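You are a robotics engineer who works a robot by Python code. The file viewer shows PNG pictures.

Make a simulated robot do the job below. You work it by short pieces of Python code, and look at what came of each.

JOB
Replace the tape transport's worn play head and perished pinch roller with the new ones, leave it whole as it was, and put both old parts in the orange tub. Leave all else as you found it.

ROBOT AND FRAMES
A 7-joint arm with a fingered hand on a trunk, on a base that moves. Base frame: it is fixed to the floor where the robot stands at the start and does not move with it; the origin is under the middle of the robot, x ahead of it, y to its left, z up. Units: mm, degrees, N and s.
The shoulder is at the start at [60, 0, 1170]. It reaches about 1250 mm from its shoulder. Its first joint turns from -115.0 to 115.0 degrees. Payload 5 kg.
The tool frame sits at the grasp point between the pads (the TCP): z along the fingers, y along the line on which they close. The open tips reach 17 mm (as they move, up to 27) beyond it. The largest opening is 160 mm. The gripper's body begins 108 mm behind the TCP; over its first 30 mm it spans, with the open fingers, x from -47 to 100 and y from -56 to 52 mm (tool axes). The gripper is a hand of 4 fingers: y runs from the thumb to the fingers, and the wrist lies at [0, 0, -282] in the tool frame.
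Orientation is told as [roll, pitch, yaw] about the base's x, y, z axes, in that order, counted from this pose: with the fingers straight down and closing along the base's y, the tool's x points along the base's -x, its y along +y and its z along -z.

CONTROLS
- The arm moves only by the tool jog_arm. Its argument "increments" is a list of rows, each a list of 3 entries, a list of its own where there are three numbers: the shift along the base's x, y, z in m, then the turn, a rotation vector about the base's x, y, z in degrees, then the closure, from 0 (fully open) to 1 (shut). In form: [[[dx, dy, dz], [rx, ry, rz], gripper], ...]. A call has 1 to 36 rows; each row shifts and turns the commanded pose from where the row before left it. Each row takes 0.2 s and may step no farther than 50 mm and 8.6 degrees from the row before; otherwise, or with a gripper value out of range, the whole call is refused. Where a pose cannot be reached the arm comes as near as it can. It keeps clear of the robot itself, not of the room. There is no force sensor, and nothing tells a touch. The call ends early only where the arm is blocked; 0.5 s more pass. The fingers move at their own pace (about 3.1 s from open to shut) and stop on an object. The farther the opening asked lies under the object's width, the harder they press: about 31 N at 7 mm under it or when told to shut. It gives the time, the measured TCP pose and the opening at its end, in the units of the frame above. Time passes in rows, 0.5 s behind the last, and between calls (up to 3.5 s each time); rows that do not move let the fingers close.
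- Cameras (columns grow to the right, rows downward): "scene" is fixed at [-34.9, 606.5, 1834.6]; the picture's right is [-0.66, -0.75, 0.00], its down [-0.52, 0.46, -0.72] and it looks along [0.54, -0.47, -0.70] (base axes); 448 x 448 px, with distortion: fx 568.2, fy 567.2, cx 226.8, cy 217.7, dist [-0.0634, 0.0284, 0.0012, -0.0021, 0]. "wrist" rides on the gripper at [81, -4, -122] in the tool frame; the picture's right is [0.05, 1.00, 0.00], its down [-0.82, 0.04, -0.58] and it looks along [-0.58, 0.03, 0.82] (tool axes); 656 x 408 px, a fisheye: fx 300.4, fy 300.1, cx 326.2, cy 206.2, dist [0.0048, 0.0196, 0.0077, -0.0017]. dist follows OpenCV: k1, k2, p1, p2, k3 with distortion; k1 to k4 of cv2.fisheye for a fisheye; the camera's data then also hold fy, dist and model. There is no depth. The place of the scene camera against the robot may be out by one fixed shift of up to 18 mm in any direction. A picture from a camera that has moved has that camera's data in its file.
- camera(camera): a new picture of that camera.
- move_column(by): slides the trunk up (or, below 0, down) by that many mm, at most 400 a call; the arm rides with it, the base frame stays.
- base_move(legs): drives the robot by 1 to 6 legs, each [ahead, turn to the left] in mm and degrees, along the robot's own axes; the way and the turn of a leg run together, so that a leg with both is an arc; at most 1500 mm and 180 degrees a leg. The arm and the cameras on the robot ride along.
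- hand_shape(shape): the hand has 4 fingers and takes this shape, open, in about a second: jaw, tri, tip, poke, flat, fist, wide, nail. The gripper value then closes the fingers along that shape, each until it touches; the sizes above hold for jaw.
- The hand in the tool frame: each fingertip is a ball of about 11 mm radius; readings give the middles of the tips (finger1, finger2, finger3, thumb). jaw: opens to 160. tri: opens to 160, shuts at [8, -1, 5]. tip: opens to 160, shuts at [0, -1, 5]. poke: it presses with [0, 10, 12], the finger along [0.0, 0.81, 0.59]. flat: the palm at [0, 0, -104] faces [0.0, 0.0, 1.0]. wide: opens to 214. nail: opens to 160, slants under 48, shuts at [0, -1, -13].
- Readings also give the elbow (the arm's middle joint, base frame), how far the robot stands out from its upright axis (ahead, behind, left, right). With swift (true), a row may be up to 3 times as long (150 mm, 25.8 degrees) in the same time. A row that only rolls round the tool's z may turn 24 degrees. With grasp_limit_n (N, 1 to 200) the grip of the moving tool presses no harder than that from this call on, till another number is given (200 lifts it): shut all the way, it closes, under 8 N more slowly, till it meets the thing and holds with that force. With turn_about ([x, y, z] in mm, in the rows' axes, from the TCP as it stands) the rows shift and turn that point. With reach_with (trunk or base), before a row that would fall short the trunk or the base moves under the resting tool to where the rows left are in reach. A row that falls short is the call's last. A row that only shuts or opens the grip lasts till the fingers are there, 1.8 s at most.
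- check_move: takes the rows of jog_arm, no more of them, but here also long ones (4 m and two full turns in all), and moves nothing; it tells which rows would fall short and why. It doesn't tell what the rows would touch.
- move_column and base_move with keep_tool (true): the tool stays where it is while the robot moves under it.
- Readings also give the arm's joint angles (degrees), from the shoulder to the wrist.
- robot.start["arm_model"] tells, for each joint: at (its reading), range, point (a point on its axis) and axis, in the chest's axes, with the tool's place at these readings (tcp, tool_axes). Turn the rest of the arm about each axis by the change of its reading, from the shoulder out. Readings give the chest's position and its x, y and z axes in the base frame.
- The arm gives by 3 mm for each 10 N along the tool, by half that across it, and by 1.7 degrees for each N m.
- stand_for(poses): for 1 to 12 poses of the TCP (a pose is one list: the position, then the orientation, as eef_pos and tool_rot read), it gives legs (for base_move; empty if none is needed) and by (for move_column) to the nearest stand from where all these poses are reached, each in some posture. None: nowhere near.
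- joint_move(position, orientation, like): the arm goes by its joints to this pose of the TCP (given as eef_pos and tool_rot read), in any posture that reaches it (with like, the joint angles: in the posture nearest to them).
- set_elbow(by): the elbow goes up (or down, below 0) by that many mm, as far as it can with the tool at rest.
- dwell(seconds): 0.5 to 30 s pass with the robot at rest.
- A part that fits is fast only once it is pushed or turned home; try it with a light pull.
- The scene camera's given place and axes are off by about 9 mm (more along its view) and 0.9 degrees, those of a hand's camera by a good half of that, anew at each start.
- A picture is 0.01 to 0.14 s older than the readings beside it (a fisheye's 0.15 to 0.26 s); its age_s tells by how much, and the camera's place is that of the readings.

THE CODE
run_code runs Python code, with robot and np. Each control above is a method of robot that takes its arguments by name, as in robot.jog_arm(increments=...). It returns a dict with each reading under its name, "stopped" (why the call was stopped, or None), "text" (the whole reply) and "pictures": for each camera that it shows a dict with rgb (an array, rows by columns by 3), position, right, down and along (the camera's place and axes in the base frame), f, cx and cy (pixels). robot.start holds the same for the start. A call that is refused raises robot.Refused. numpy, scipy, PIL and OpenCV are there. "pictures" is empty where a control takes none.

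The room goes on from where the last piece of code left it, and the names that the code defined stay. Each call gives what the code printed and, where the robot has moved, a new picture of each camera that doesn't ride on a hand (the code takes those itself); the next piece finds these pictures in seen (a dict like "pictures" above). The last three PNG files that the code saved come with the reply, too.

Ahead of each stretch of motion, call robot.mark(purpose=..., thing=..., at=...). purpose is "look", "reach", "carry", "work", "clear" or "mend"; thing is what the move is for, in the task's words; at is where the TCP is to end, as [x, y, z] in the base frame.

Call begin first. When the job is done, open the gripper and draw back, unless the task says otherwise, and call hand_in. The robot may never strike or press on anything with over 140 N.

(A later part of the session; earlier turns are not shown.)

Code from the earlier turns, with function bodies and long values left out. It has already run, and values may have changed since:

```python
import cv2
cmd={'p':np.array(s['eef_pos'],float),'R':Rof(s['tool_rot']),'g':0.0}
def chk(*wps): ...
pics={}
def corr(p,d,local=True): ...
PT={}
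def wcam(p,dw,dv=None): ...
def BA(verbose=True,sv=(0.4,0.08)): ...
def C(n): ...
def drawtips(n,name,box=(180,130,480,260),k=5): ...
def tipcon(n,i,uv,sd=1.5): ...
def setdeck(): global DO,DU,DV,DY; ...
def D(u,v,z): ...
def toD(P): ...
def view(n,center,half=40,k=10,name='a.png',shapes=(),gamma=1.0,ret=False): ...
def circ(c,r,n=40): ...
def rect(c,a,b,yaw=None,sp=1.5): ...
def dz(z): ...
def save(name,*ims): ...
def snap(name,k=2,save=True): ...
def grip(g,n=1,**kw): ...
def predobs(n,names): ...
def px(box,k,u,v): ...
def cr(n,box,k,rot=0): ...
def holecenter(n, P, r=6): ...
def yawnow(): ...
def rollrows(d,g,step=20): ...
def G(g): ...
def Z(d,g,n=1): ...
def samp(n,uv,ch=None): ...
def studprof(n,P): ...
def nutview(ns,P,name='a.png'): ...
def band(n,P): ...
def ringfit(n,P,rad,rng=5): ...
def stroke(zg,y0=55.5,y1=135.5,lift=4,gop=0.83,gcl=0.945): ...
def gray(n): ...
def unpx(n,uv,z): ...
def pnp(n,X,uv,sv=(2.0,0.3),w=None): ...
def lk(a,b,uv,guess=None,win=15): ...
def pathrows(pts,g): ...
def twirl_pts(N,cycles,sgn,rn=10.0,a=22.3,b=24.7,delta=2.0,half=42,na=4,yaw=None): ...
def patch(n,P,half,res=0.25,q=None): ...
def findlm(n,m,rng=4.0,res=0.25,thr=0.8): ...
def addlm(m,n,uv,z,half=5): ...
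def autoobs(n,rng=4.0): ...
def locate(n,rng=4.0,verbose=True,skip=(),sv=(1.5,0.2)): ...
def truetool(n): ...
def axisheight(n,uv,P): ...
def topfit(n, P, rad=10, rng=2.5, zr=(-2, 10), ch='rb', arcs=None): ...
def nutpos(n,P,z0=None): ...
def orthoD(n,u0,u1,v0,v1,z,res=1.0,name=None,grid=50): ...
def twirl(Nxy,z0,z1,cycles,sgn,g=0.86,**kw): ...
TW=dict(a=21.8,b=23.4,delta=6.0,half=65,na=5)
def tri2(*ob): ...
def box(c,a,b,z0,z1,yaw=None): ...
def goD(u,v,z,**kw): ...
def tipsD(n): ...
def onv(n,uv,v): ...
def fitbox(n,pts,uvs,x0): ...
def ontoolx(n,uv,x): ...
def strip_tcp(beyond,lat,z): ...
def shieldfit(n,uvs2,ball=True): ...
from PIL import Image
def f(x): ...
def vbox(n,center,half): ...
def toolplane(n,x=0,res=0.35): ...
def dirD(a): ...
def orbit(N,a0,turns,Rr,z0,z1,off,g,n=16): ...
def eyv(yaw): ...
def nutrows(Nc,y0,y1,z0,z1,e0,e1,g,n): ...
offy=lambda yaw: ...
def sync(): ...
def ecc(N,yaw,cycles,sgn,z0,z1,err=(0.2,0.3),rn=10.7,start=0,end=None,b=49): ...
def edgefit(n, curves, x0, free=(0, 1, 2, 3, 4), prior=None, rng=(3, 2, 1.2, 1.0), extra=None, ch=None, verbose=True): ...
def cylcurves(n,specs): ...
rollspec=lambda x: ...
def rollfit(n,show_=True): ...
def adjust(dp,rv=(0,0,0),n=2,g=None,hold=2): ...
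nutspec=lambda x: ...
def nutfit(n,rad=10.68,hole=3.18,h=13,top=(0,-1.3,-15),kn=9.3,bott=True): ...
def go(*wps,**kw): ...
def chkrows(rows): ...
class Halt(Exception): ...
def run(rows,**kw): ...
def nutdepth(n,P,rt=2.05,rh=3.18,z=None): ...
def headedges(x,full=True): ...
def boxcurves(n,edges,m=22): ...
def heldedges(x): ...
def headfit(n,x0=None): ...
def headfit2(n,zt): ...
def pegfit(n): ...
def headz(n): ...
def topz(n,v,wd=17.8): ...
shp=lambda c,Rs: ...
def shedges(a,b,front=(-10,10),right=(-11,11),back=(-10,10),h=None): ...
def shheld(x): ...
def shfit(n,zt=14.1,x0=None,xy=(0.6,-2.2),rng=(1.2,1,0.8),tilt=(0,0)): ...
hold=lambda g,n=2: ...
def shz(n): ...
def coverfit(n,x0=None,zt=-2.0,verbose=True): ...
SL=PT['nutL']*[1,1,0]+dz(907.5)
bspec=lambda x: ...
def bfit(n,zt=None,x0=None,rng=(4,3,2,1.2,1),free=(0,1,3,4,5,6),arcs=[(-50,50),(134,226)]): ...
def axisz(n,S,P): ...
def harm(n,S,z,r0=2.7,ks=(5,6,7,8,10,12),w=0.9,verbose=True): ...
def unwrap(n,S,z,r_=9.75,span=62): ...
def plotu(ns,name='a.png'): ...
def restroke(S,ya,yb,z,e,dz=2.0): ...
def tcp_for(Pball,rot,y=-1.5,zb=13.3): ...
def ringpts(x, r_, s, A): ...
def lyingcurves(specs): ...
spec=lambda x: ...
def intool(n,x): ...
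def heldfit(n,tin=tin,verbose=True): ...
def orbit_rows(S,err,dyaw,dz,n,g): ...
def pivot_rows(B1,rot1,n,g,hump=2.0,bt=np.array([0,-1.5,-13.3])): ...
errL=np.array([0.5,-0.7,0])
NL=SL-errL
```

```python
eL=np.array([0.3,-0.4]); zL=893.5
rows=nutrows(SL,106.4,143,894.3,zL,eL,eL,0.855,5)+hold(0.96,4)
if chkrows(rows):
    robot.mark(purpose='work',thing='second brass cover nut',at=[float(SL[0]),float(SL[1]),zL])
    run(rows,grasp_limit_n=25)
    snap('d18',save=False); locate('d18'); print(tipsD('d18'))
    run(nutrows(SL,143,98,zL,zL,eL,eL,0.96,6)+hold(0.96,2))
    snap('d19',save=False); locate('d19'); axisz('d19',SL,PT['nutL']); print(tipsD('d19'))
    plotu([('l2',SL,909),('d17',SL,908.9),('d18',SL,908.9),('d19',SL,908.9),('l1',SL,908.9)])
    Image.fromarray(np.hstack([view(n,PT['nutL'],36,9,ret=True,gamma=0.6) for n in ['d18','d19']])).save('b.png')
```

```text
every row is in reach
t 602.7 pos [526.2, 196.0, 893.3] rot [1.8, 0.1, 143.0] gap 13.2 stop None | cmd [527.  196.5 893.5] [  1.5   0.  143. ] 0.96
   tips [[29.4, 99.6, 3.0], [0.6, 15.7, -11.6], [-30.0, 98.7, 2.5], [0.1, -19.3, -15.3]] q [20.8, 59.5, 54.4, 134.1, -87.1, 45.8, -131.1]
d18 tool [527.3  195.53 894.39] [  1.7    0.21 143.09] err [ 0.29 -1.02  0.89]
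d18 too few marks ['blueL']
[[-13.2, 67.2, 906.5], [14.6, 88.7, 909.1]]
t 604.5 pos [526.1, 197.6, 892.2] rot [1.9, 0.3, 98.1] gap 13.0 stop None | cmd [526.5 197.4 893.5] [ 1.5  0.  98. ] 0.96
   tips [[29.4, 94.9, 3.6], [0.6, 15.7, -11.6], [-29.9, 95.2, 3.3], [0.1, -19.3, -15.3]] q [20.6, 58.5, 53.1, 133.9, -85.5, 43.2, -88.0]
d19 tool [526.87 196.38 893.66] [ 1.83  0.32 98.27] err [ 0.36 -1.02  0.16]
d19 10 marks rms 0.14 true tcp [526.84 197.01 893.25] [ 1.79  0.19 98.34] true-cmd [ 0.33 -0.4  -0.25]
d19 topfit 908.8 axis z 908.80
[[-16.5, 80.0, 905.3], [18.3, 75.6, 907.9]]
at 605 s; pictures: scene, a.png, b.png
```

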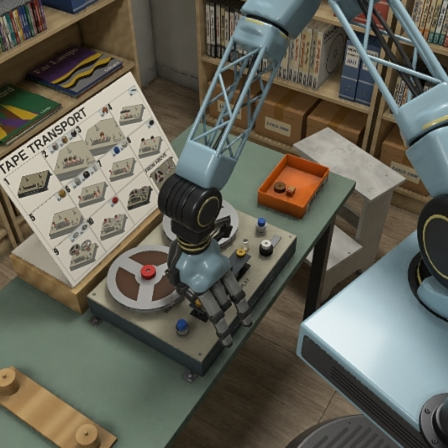

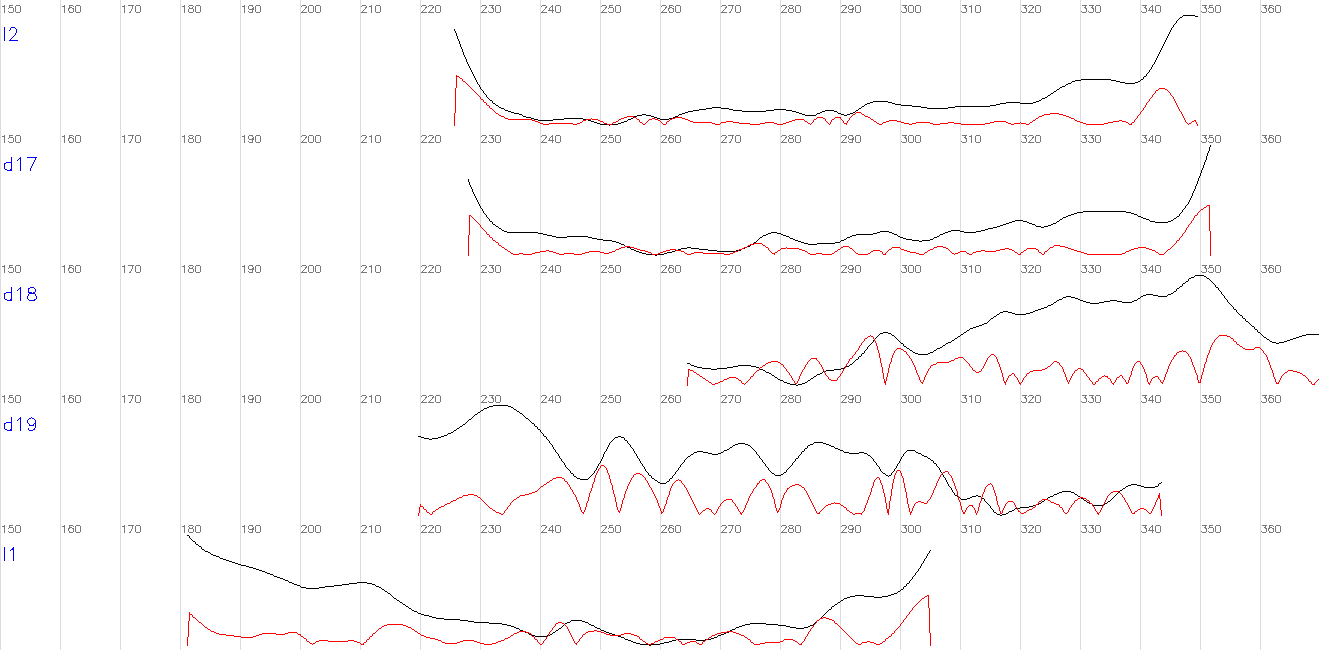

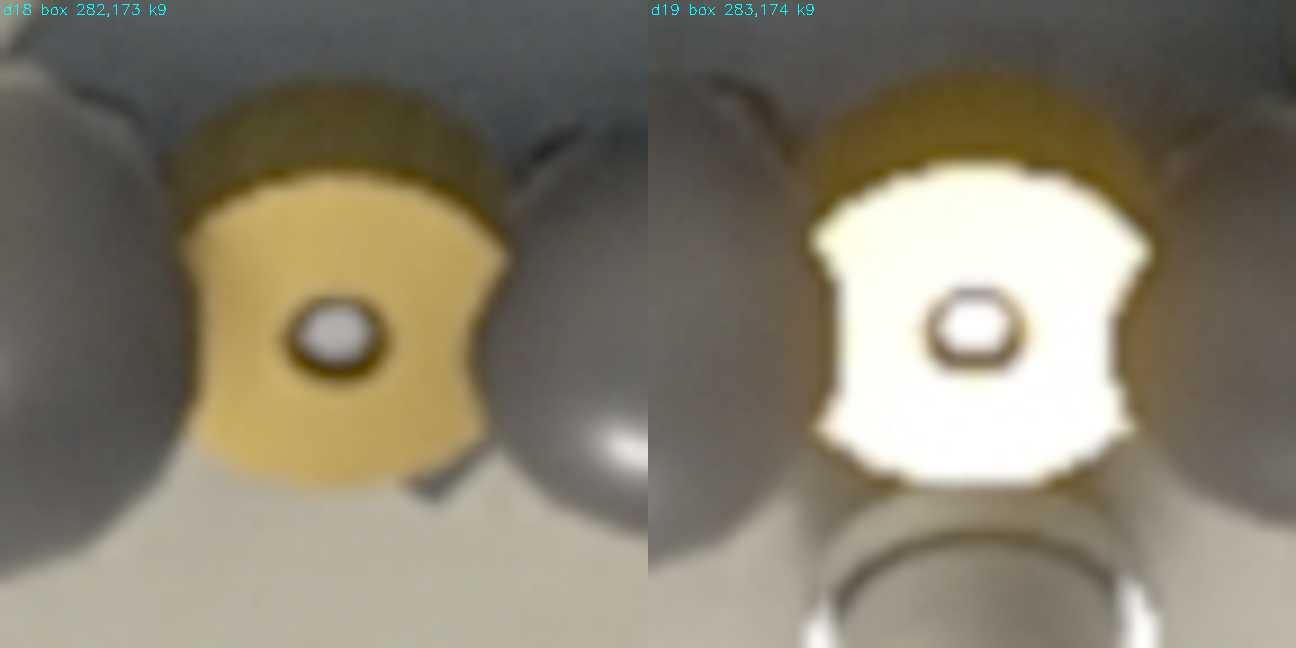

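```python
run(nutrows(SL,98,71,zL,zL,eL,eL,0.96,4)+hold(0.96,2))
snap('d20',save=False); locate('d20'); axisz('d20',SL,PT['nutL']); print(tipsD('d20'))
plotu([('d19',SL,908.9),('d20',SL,908.9),('l1',SL,908.9)])
def crop(n,g=0.6): return np.array(Image.fromarray(pics[n]['rgb'][170:250,236:400]).resize((656,320),Image.BICUBIC).point(lambda v:255*(v/255)**g))
Image.fromarray(np.vstack([np.hstack([crop('c13'),crop('c14')]),np.hstack([crop('d18'),crop('d19')]),np.hstack([crop('d20'),crop('c12')])])).save('b.png')
```

```text
t 605.8 pos [526.6, 197.2, 893.2] rot [1.9, 0.4, 71.0] gap 12.8 stop None | cmd [526.6 198.  893.5] [ 1.5  0.  71. ] 0.96
   tips [[29.4, 94.9, 3.6], [0.6, 15.7, -11.6], [-29.9, 95.2, 3.3], [0.1, -19.3, -15.3]] q [20.8, 58.0, 52.9, 134.0, -85.0, 41.9, -61.5]
d20 tool [526.92 196.9  894.06] [ 1.96  0.33 71.15] err [ 0.36 -1.11  0.56]
d20 6 marks rms 0.04 true tcp [526.9  198.52 893.69] [ 2.    0.26 71.69] true-cmd [0.33 0.51 0.19]
d20 topfit 908.65 axis z 908.54
[[-13.7, 88.1, 905.8], [15.5, 68.6, 908.3]]
at 606 s; pictures: scene, a.png, b.png
```

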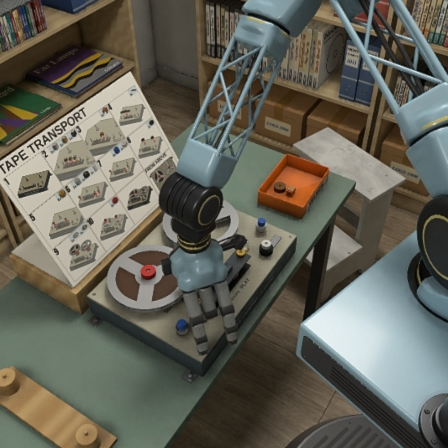

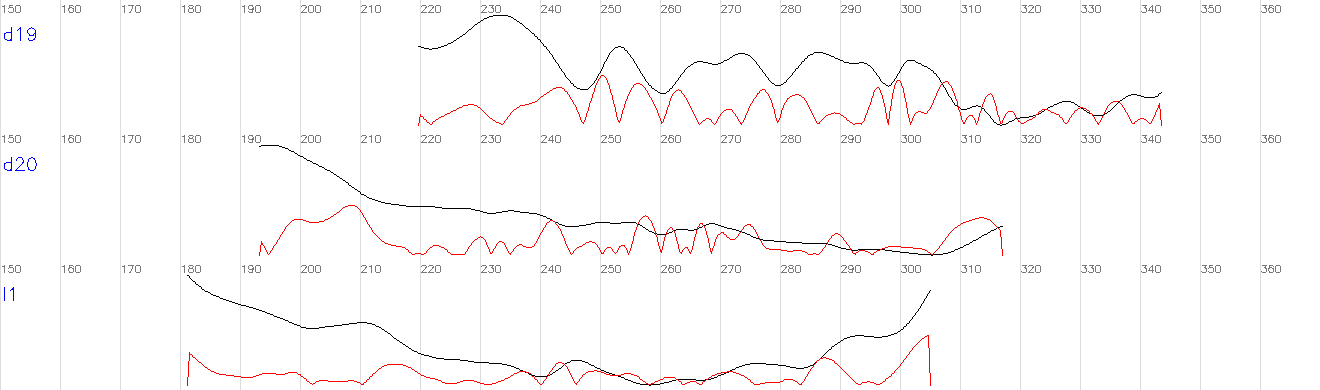

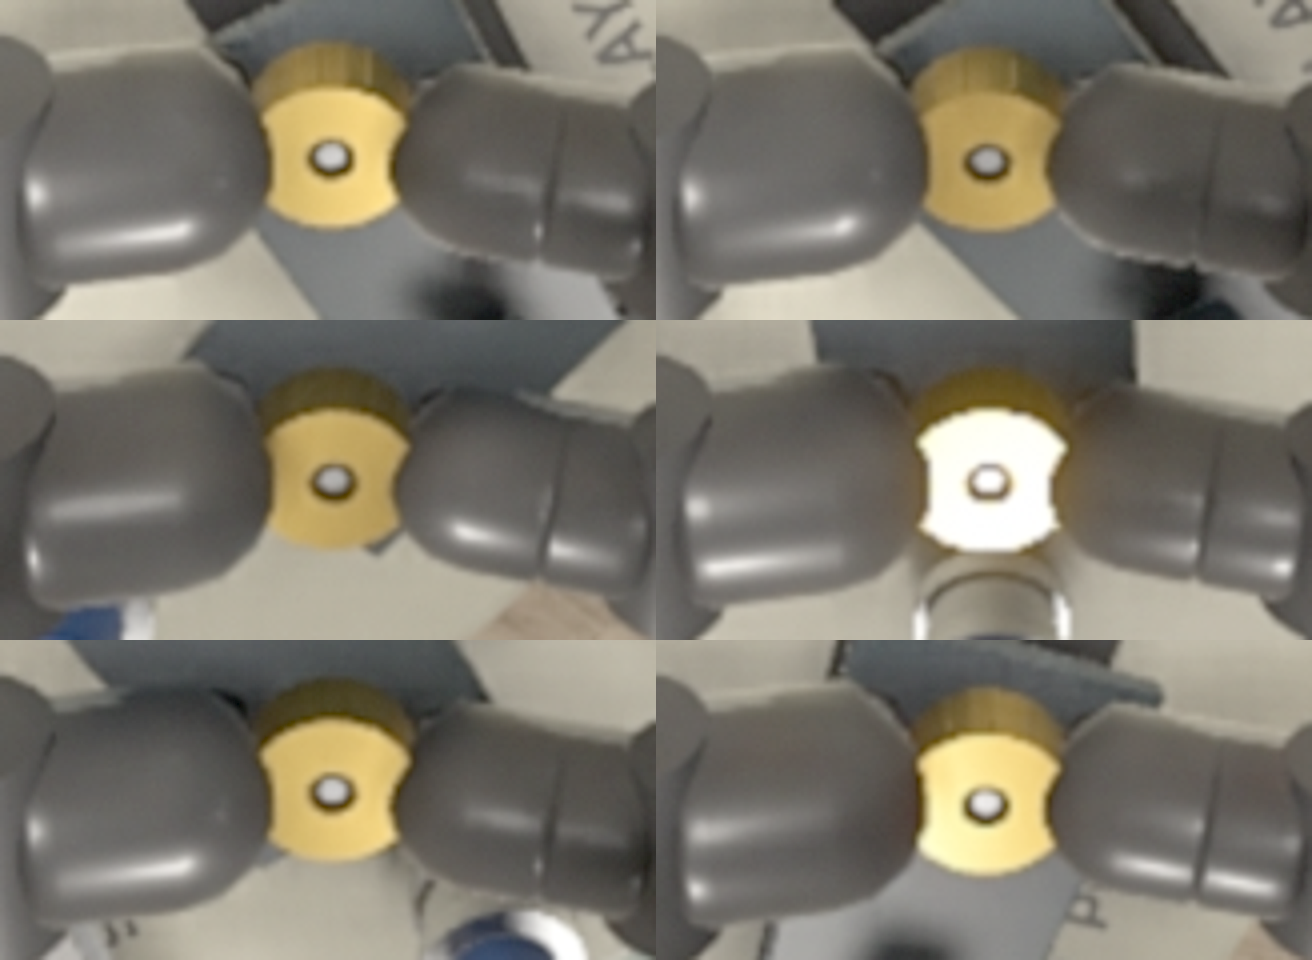

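```python
from scipy.ndimage import gaussian_filter1d
def phase(n,S,z):
    A,I,a0=unwrap(n,S,z,r_=9.9,span=45); ok=~np.isnan(I); A=A[ok]; I=np.log(I[ok]); h=I-gaussian_filter1d(I,8/0.25,mode='nearest'); w=np.hanning(len(A))
    c=(h*w*np.exp(-20j*np.radians(A))).sum()/w.sum(); print(n,'amp %.4f peak at %.1f (mod 18)'%(abs(c),(np.degrees(-np.angle(c))/20)%18)); return A,h
out=np.full((130*5,1320,3),255,np.uint8)
for i,n in enumerate(['l1','d17','d18','d19','d20']):
    A,h=phase(n,SL,908.8)
    for a in range(150,370,10): cv2.line(out,(int((a-150)*6),i*130),(int((a-150)*6),i*130+130),(220,220,220),1); cv2.putText(out,str(a),(int((a-150)*6),i*130+12),0,0.35,(120,120,120),1)
    cv2.polylines(out,[np.c_[(A-150)*6,i*130+70-h*900].astype(np.int32)],False,(0,0,0),1); cv2.putText(out,n,(2,i*130+40),0,0.6,(0,0,255),1)
Image.fromarray(out).save('a.png')
for n in ['l1','l2','d17','d18','d19','d20']:
    x=edgefit(n,cylcurves(n,lambda x:[(9.8,0,[(-50,50),(134,226)])]),[SL[0],SL[1],908.8,0,0],free=(0,1),rng=(3,2,1.2),verbose=False)
    nutdepth(n,x[:3],rt=1.65,rh=2.6)
```

```text
l1 amp 0.0047 peak at 14.2 (mod 18)
d17 amp 0.0044 peak at 8.8 (mod 18)
d18 amp 0.0070 peak at 7.7 (mod 18)
d19 amp 0.0044 peak at 0.0 (mod 18)
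d20 amp 0.0111 peak at 0.6 (mod 18)
l1 radii 2.75 1.38 top above pin tip 0.53 cross 0.00
l2 radii 2.68 1.45 top above pin tip 0.34 cross 0.02
d17 radii 2.68 1.45 top above pin tip 0.38 cross -0.04
d18 radii 2.74 1.44 top above pin tip 0.40 cross 0.03
d19 radii 2.66 1.49 top above pin tip 0.30 cross 0.02
d20 radii 2.73 1.44 top above pin tip 0.40 cross 0.01
at 606 s; pictures: a.png
```

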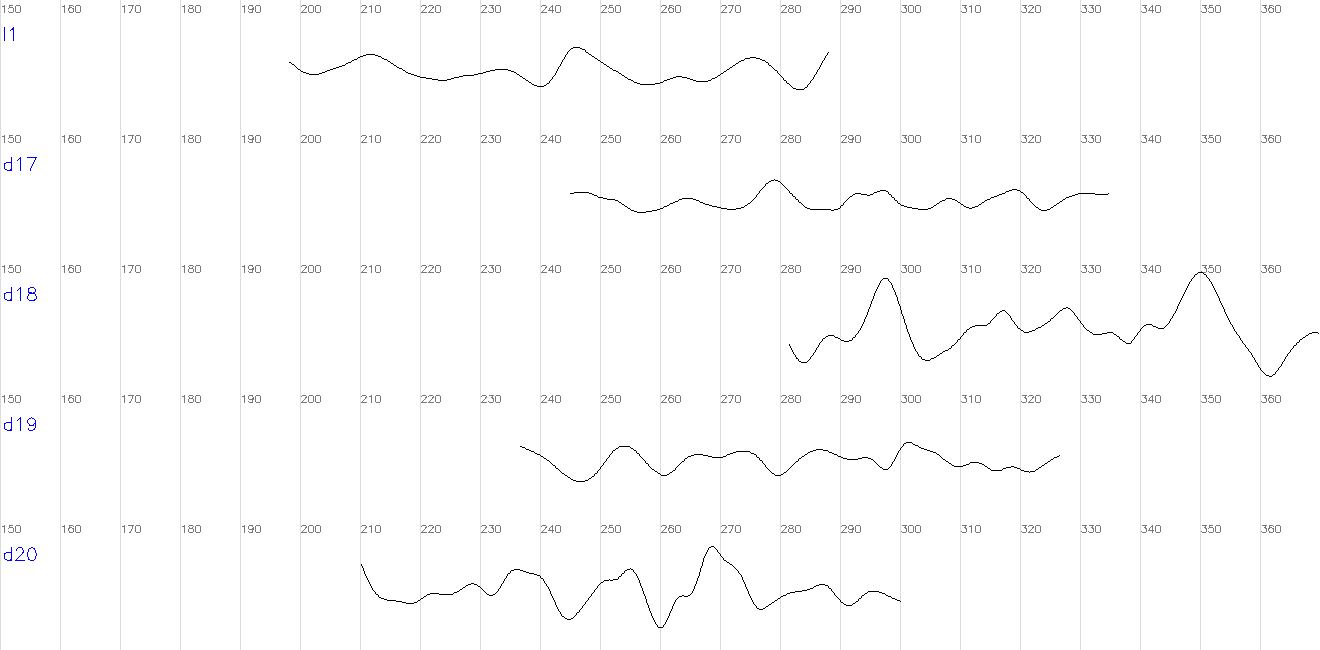

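```python
run(nutrows(SL,71,62,zL,zL,eL,eL,0.96,2)+hold(0.96,2))
snap('d21',save=False); locate('d21'); axisz('d21',SL,PT['nutL'])
out=np.full((130*2,1320,3),255,np.uint8)
for i,n in enumerate(['d20','d21']):
    A,h=phase(n,SL,908.8)
    for a in range(150,370,10): cv2.line(out,(int((a-150)*6),i*130),(int((a-150)*6),i*130+130),(220,220,220),1); cv2.putText(out,str(a),(int((a-150)*6),i*130+12),0,0.35,(120,120,120),1)
    cv2.polylines(out,[np.c_[(A-150)*6,i*130+70-h*900].astype(np.int32)],False,(0,0,0),1); cv2.putText(out,n,(2,i*130+40),0,0.6,(0,0,255),1)
Image.fromarray(out).save('a.png')
Image.fromarray(np.hstack([crop('d20'),crop('d21')])).save('b.png')
```

```text
t 606.7 pos [527.4, 200.8, 892.5] rot [1.6, 0.2, 62.0] gap 12.7 stop None | cmd [526.6 198.2 893.5] [ 1.5  0.  62. ] 0.96
   tips [[29.4, 94.9, 3.6], [0.6, 15.7, -11.6], [-29.9, 95.2, 3.3], [0.1, -20.1, -15.1]] q [20.3, 57.4, 52.2, 134.2, -85.6, 40.8, -51.6]
d21 tool [527.3  198.98 893.47] [ 1.76  0.16 61.97] err [ 0.65  0.79 -0.03]
d21 6 marks rms 0.22 true tcp [527.36 199.67 893.53] [ 1.6   0.16 62.43] true-cmd [0.71 1.47 0.03]
d21 topfit 909.05 axis z 908.72
d20 amp 0.0111 peak at 0.6 (mod 18)
d21 amp 0.0158 peak at 17.5 (mod 18)
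at 607 s; pictures: scene, a.png, b.png
```

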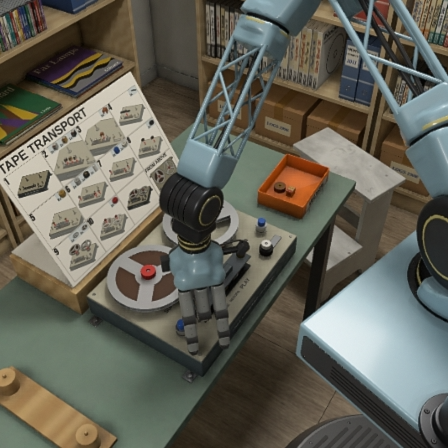

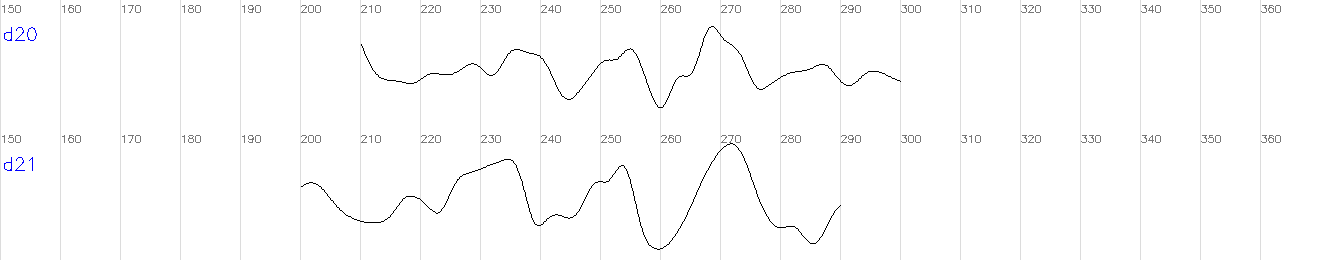

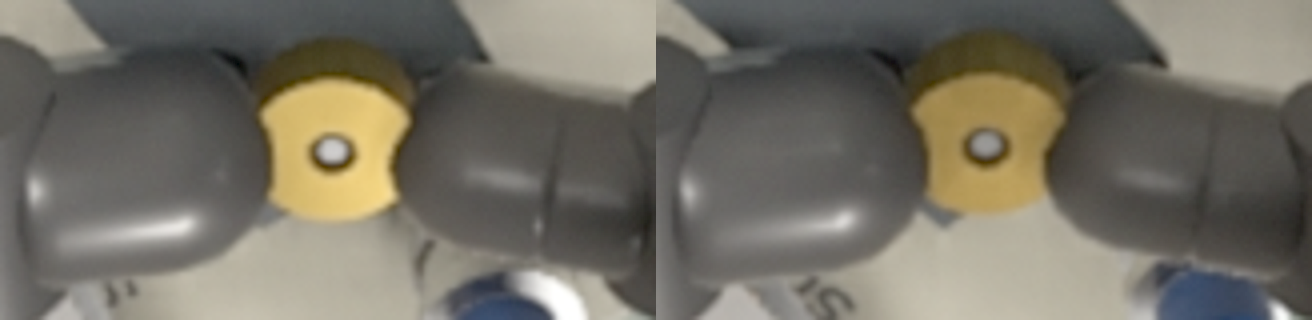

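```python
pe=D(-25,50,1070)
robot.mark(purpose='clear',thing='second brass cover nut',at=[float(x) for x in pe])
run(hold(0.8,3))
wps=[dict(p=cmd['p']+[0,0,8],n=1,ease=False),dict(p=cmd['p']+[0,0,50],n=2,ease=False),dict(p=pe,rot=[0,0,35],g=0.0,n=8)]
chk(*wps); go(*wps); run(G(0.0))
snap('z1')
```

```text
t 608.6 pos [527.1, 198.4, 894.2] rot [1.5, 0.1, 62.0] gap 32.6 stop None | cmd [526.6 198.2 893.6] [ 1.5  0.  62. ] 0.8
   tips [[29.7, 123.5, -14.6], [0.0, 26.7, -12.1], [-30.0, 124.7, -15.4], [0.1, -29.6, -14.2]] q [20.3, 57.3, 52.2, 134.4, -85.8, 40.8, -51.4]
12 every row is in reach
fingertips at the last pose, as now bent (base frame): [[417.0, 247.0, 1084.0], [497.0, 185.0, 1082.0], [465.0, 282.0, 1085.0], [529.0, 139.0, 1084.0]]
t 611.5 pos [512.4, 162.9, 1069.2] rot [-0.1, 0.2, 35.0] gap 89.9 stop None | cmd [ 512.   163.1 1070. ] [ 0.  0. 35.] 0.0
   tips [[29.7, 123.5, -14.6], [0.5, 53.0, 6.0], [-30.0, 124.7, -15.4], [-0.7, -55.4, 3.5]] q [39.3, 36.9, 74.0, 138.9, -55.0, 44.9, -48.2]
t 612.5 pos [512.4, 162.8, 1069.4] rot [-0.1, 0.4, 35.1] gap 148.6 stop None | cmd [ 512.   163.1 1070. ] [ 0.  0. 35.] 0.0
   tips [[29.7, 123.5, -14.6], [0.4, 88.4, 6.6], [-30.0, 124.7, -15.4], [-0.6, -86.9, 4.9]] q [39.3, 37.0, 74.0, 138.8, -55.0, 45.0, -48.2]
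z1 tool [ 511.93  163.11 1070.97] [-0.15  0.37 35.11] err [-0.11  0.04  0.97]
at 613 s; pictures: scene, z1.png
```

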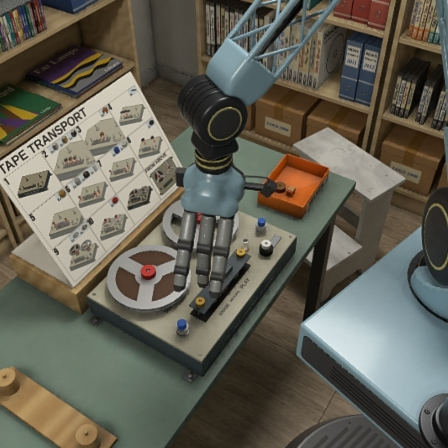

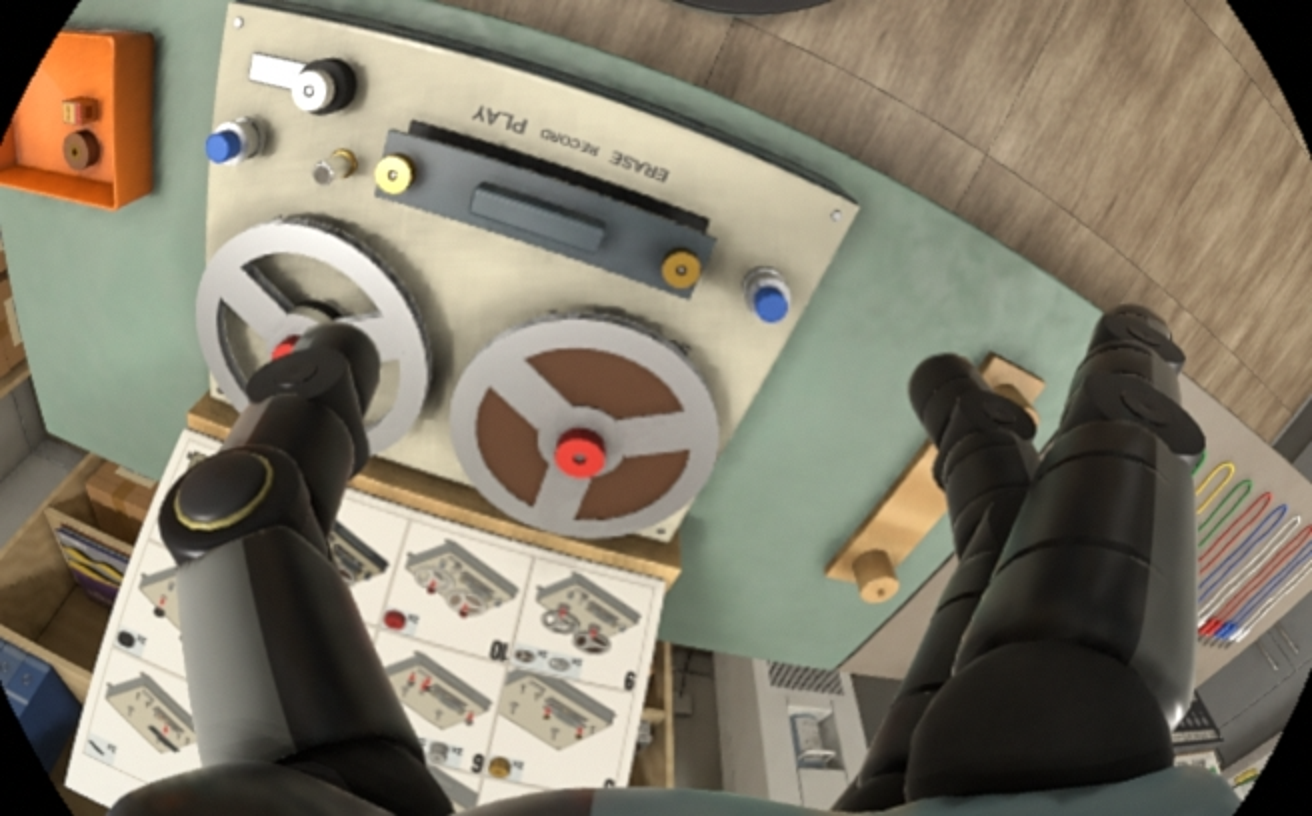

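```python
s0=robot.start['pictures']['scene']['rgb']; s1=robot.camera(camera='scene')['pictures']['scene']['rgb']
Image.fromarray(np.hstack([s0,s1])).resize((1792,896),Image.BICUBIC).save('a.png')
Image.fromarray(np.hstack([s0[140:400,70:370],s1[140:400,70:370]])).resize((1800,780),Image.BICUBIC).save('b.png')
```

```text
at 613 s; pictures: a.png, b.png
```

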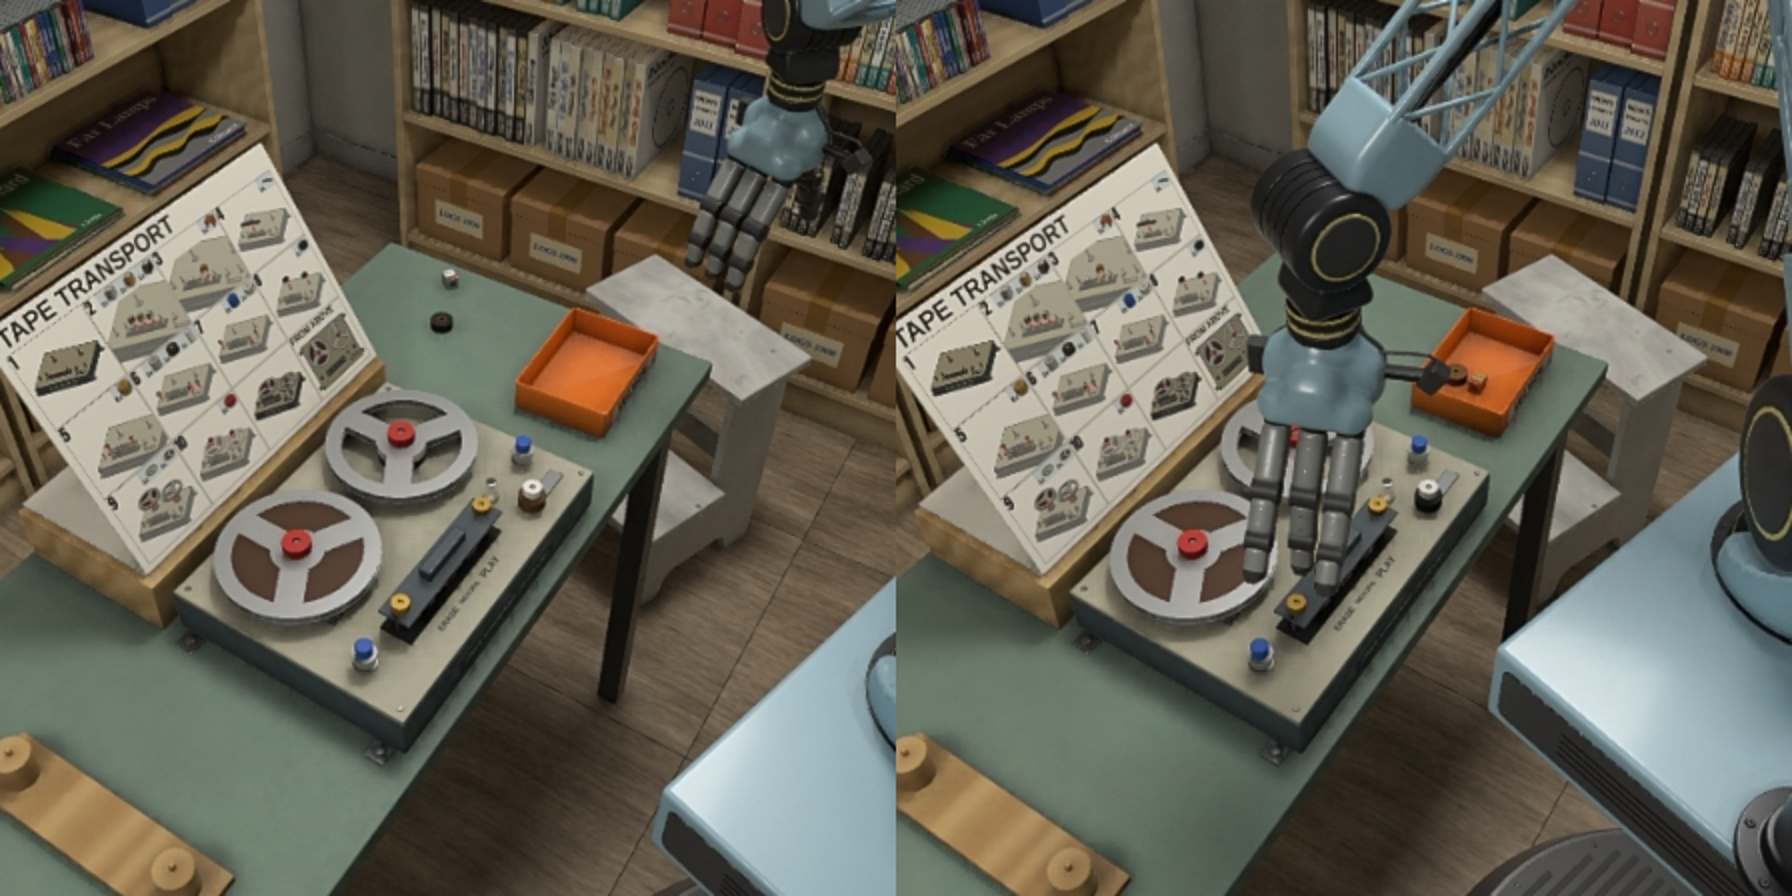

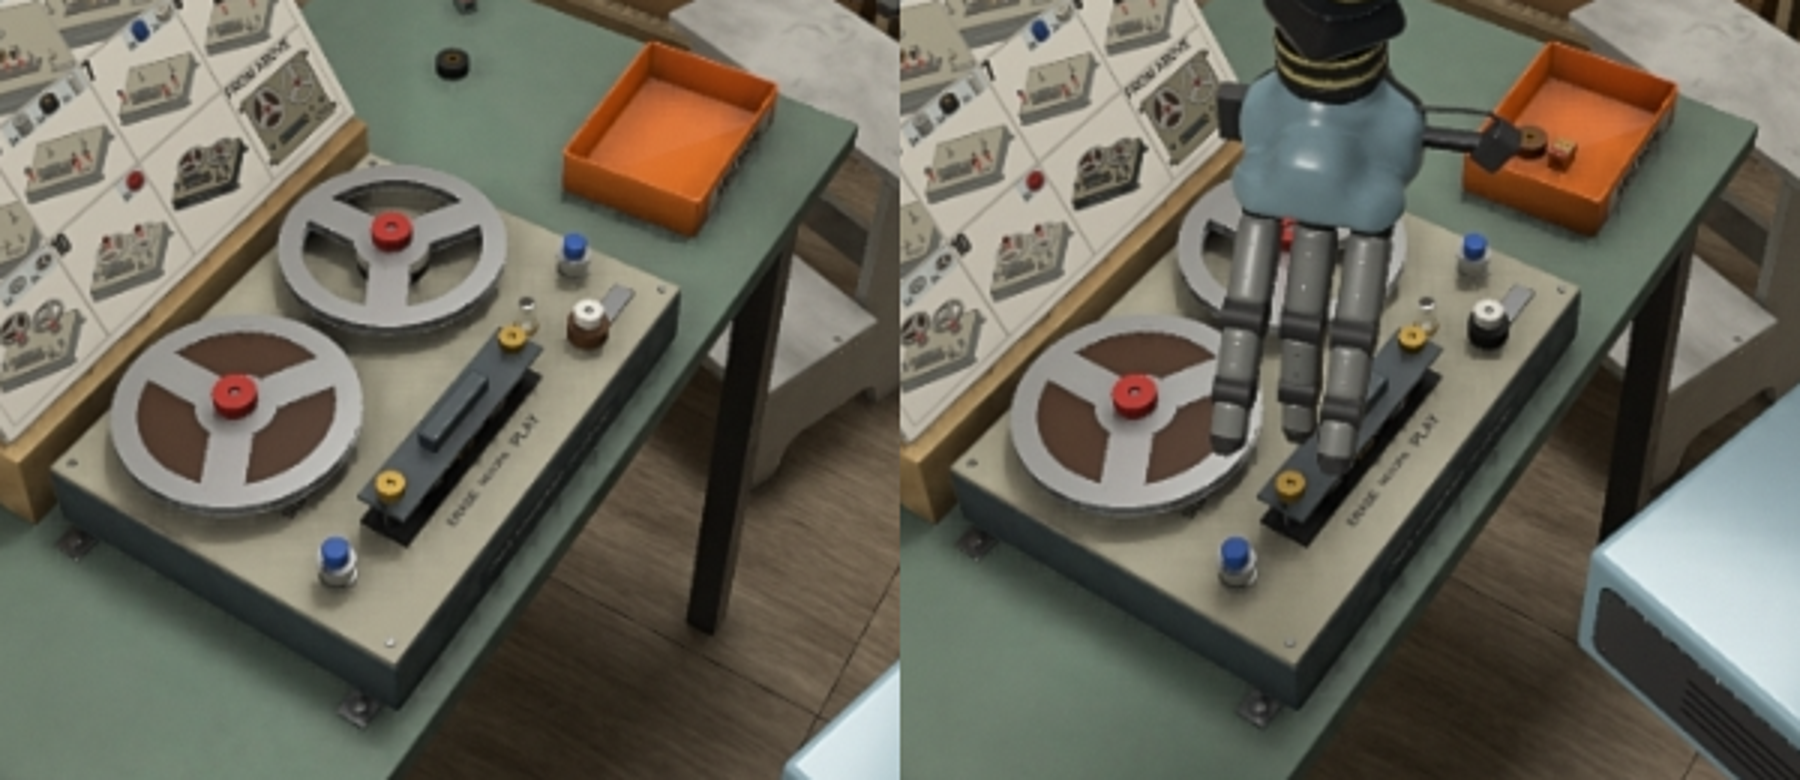

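Request:
hand_in()

```text
Handed in.
```

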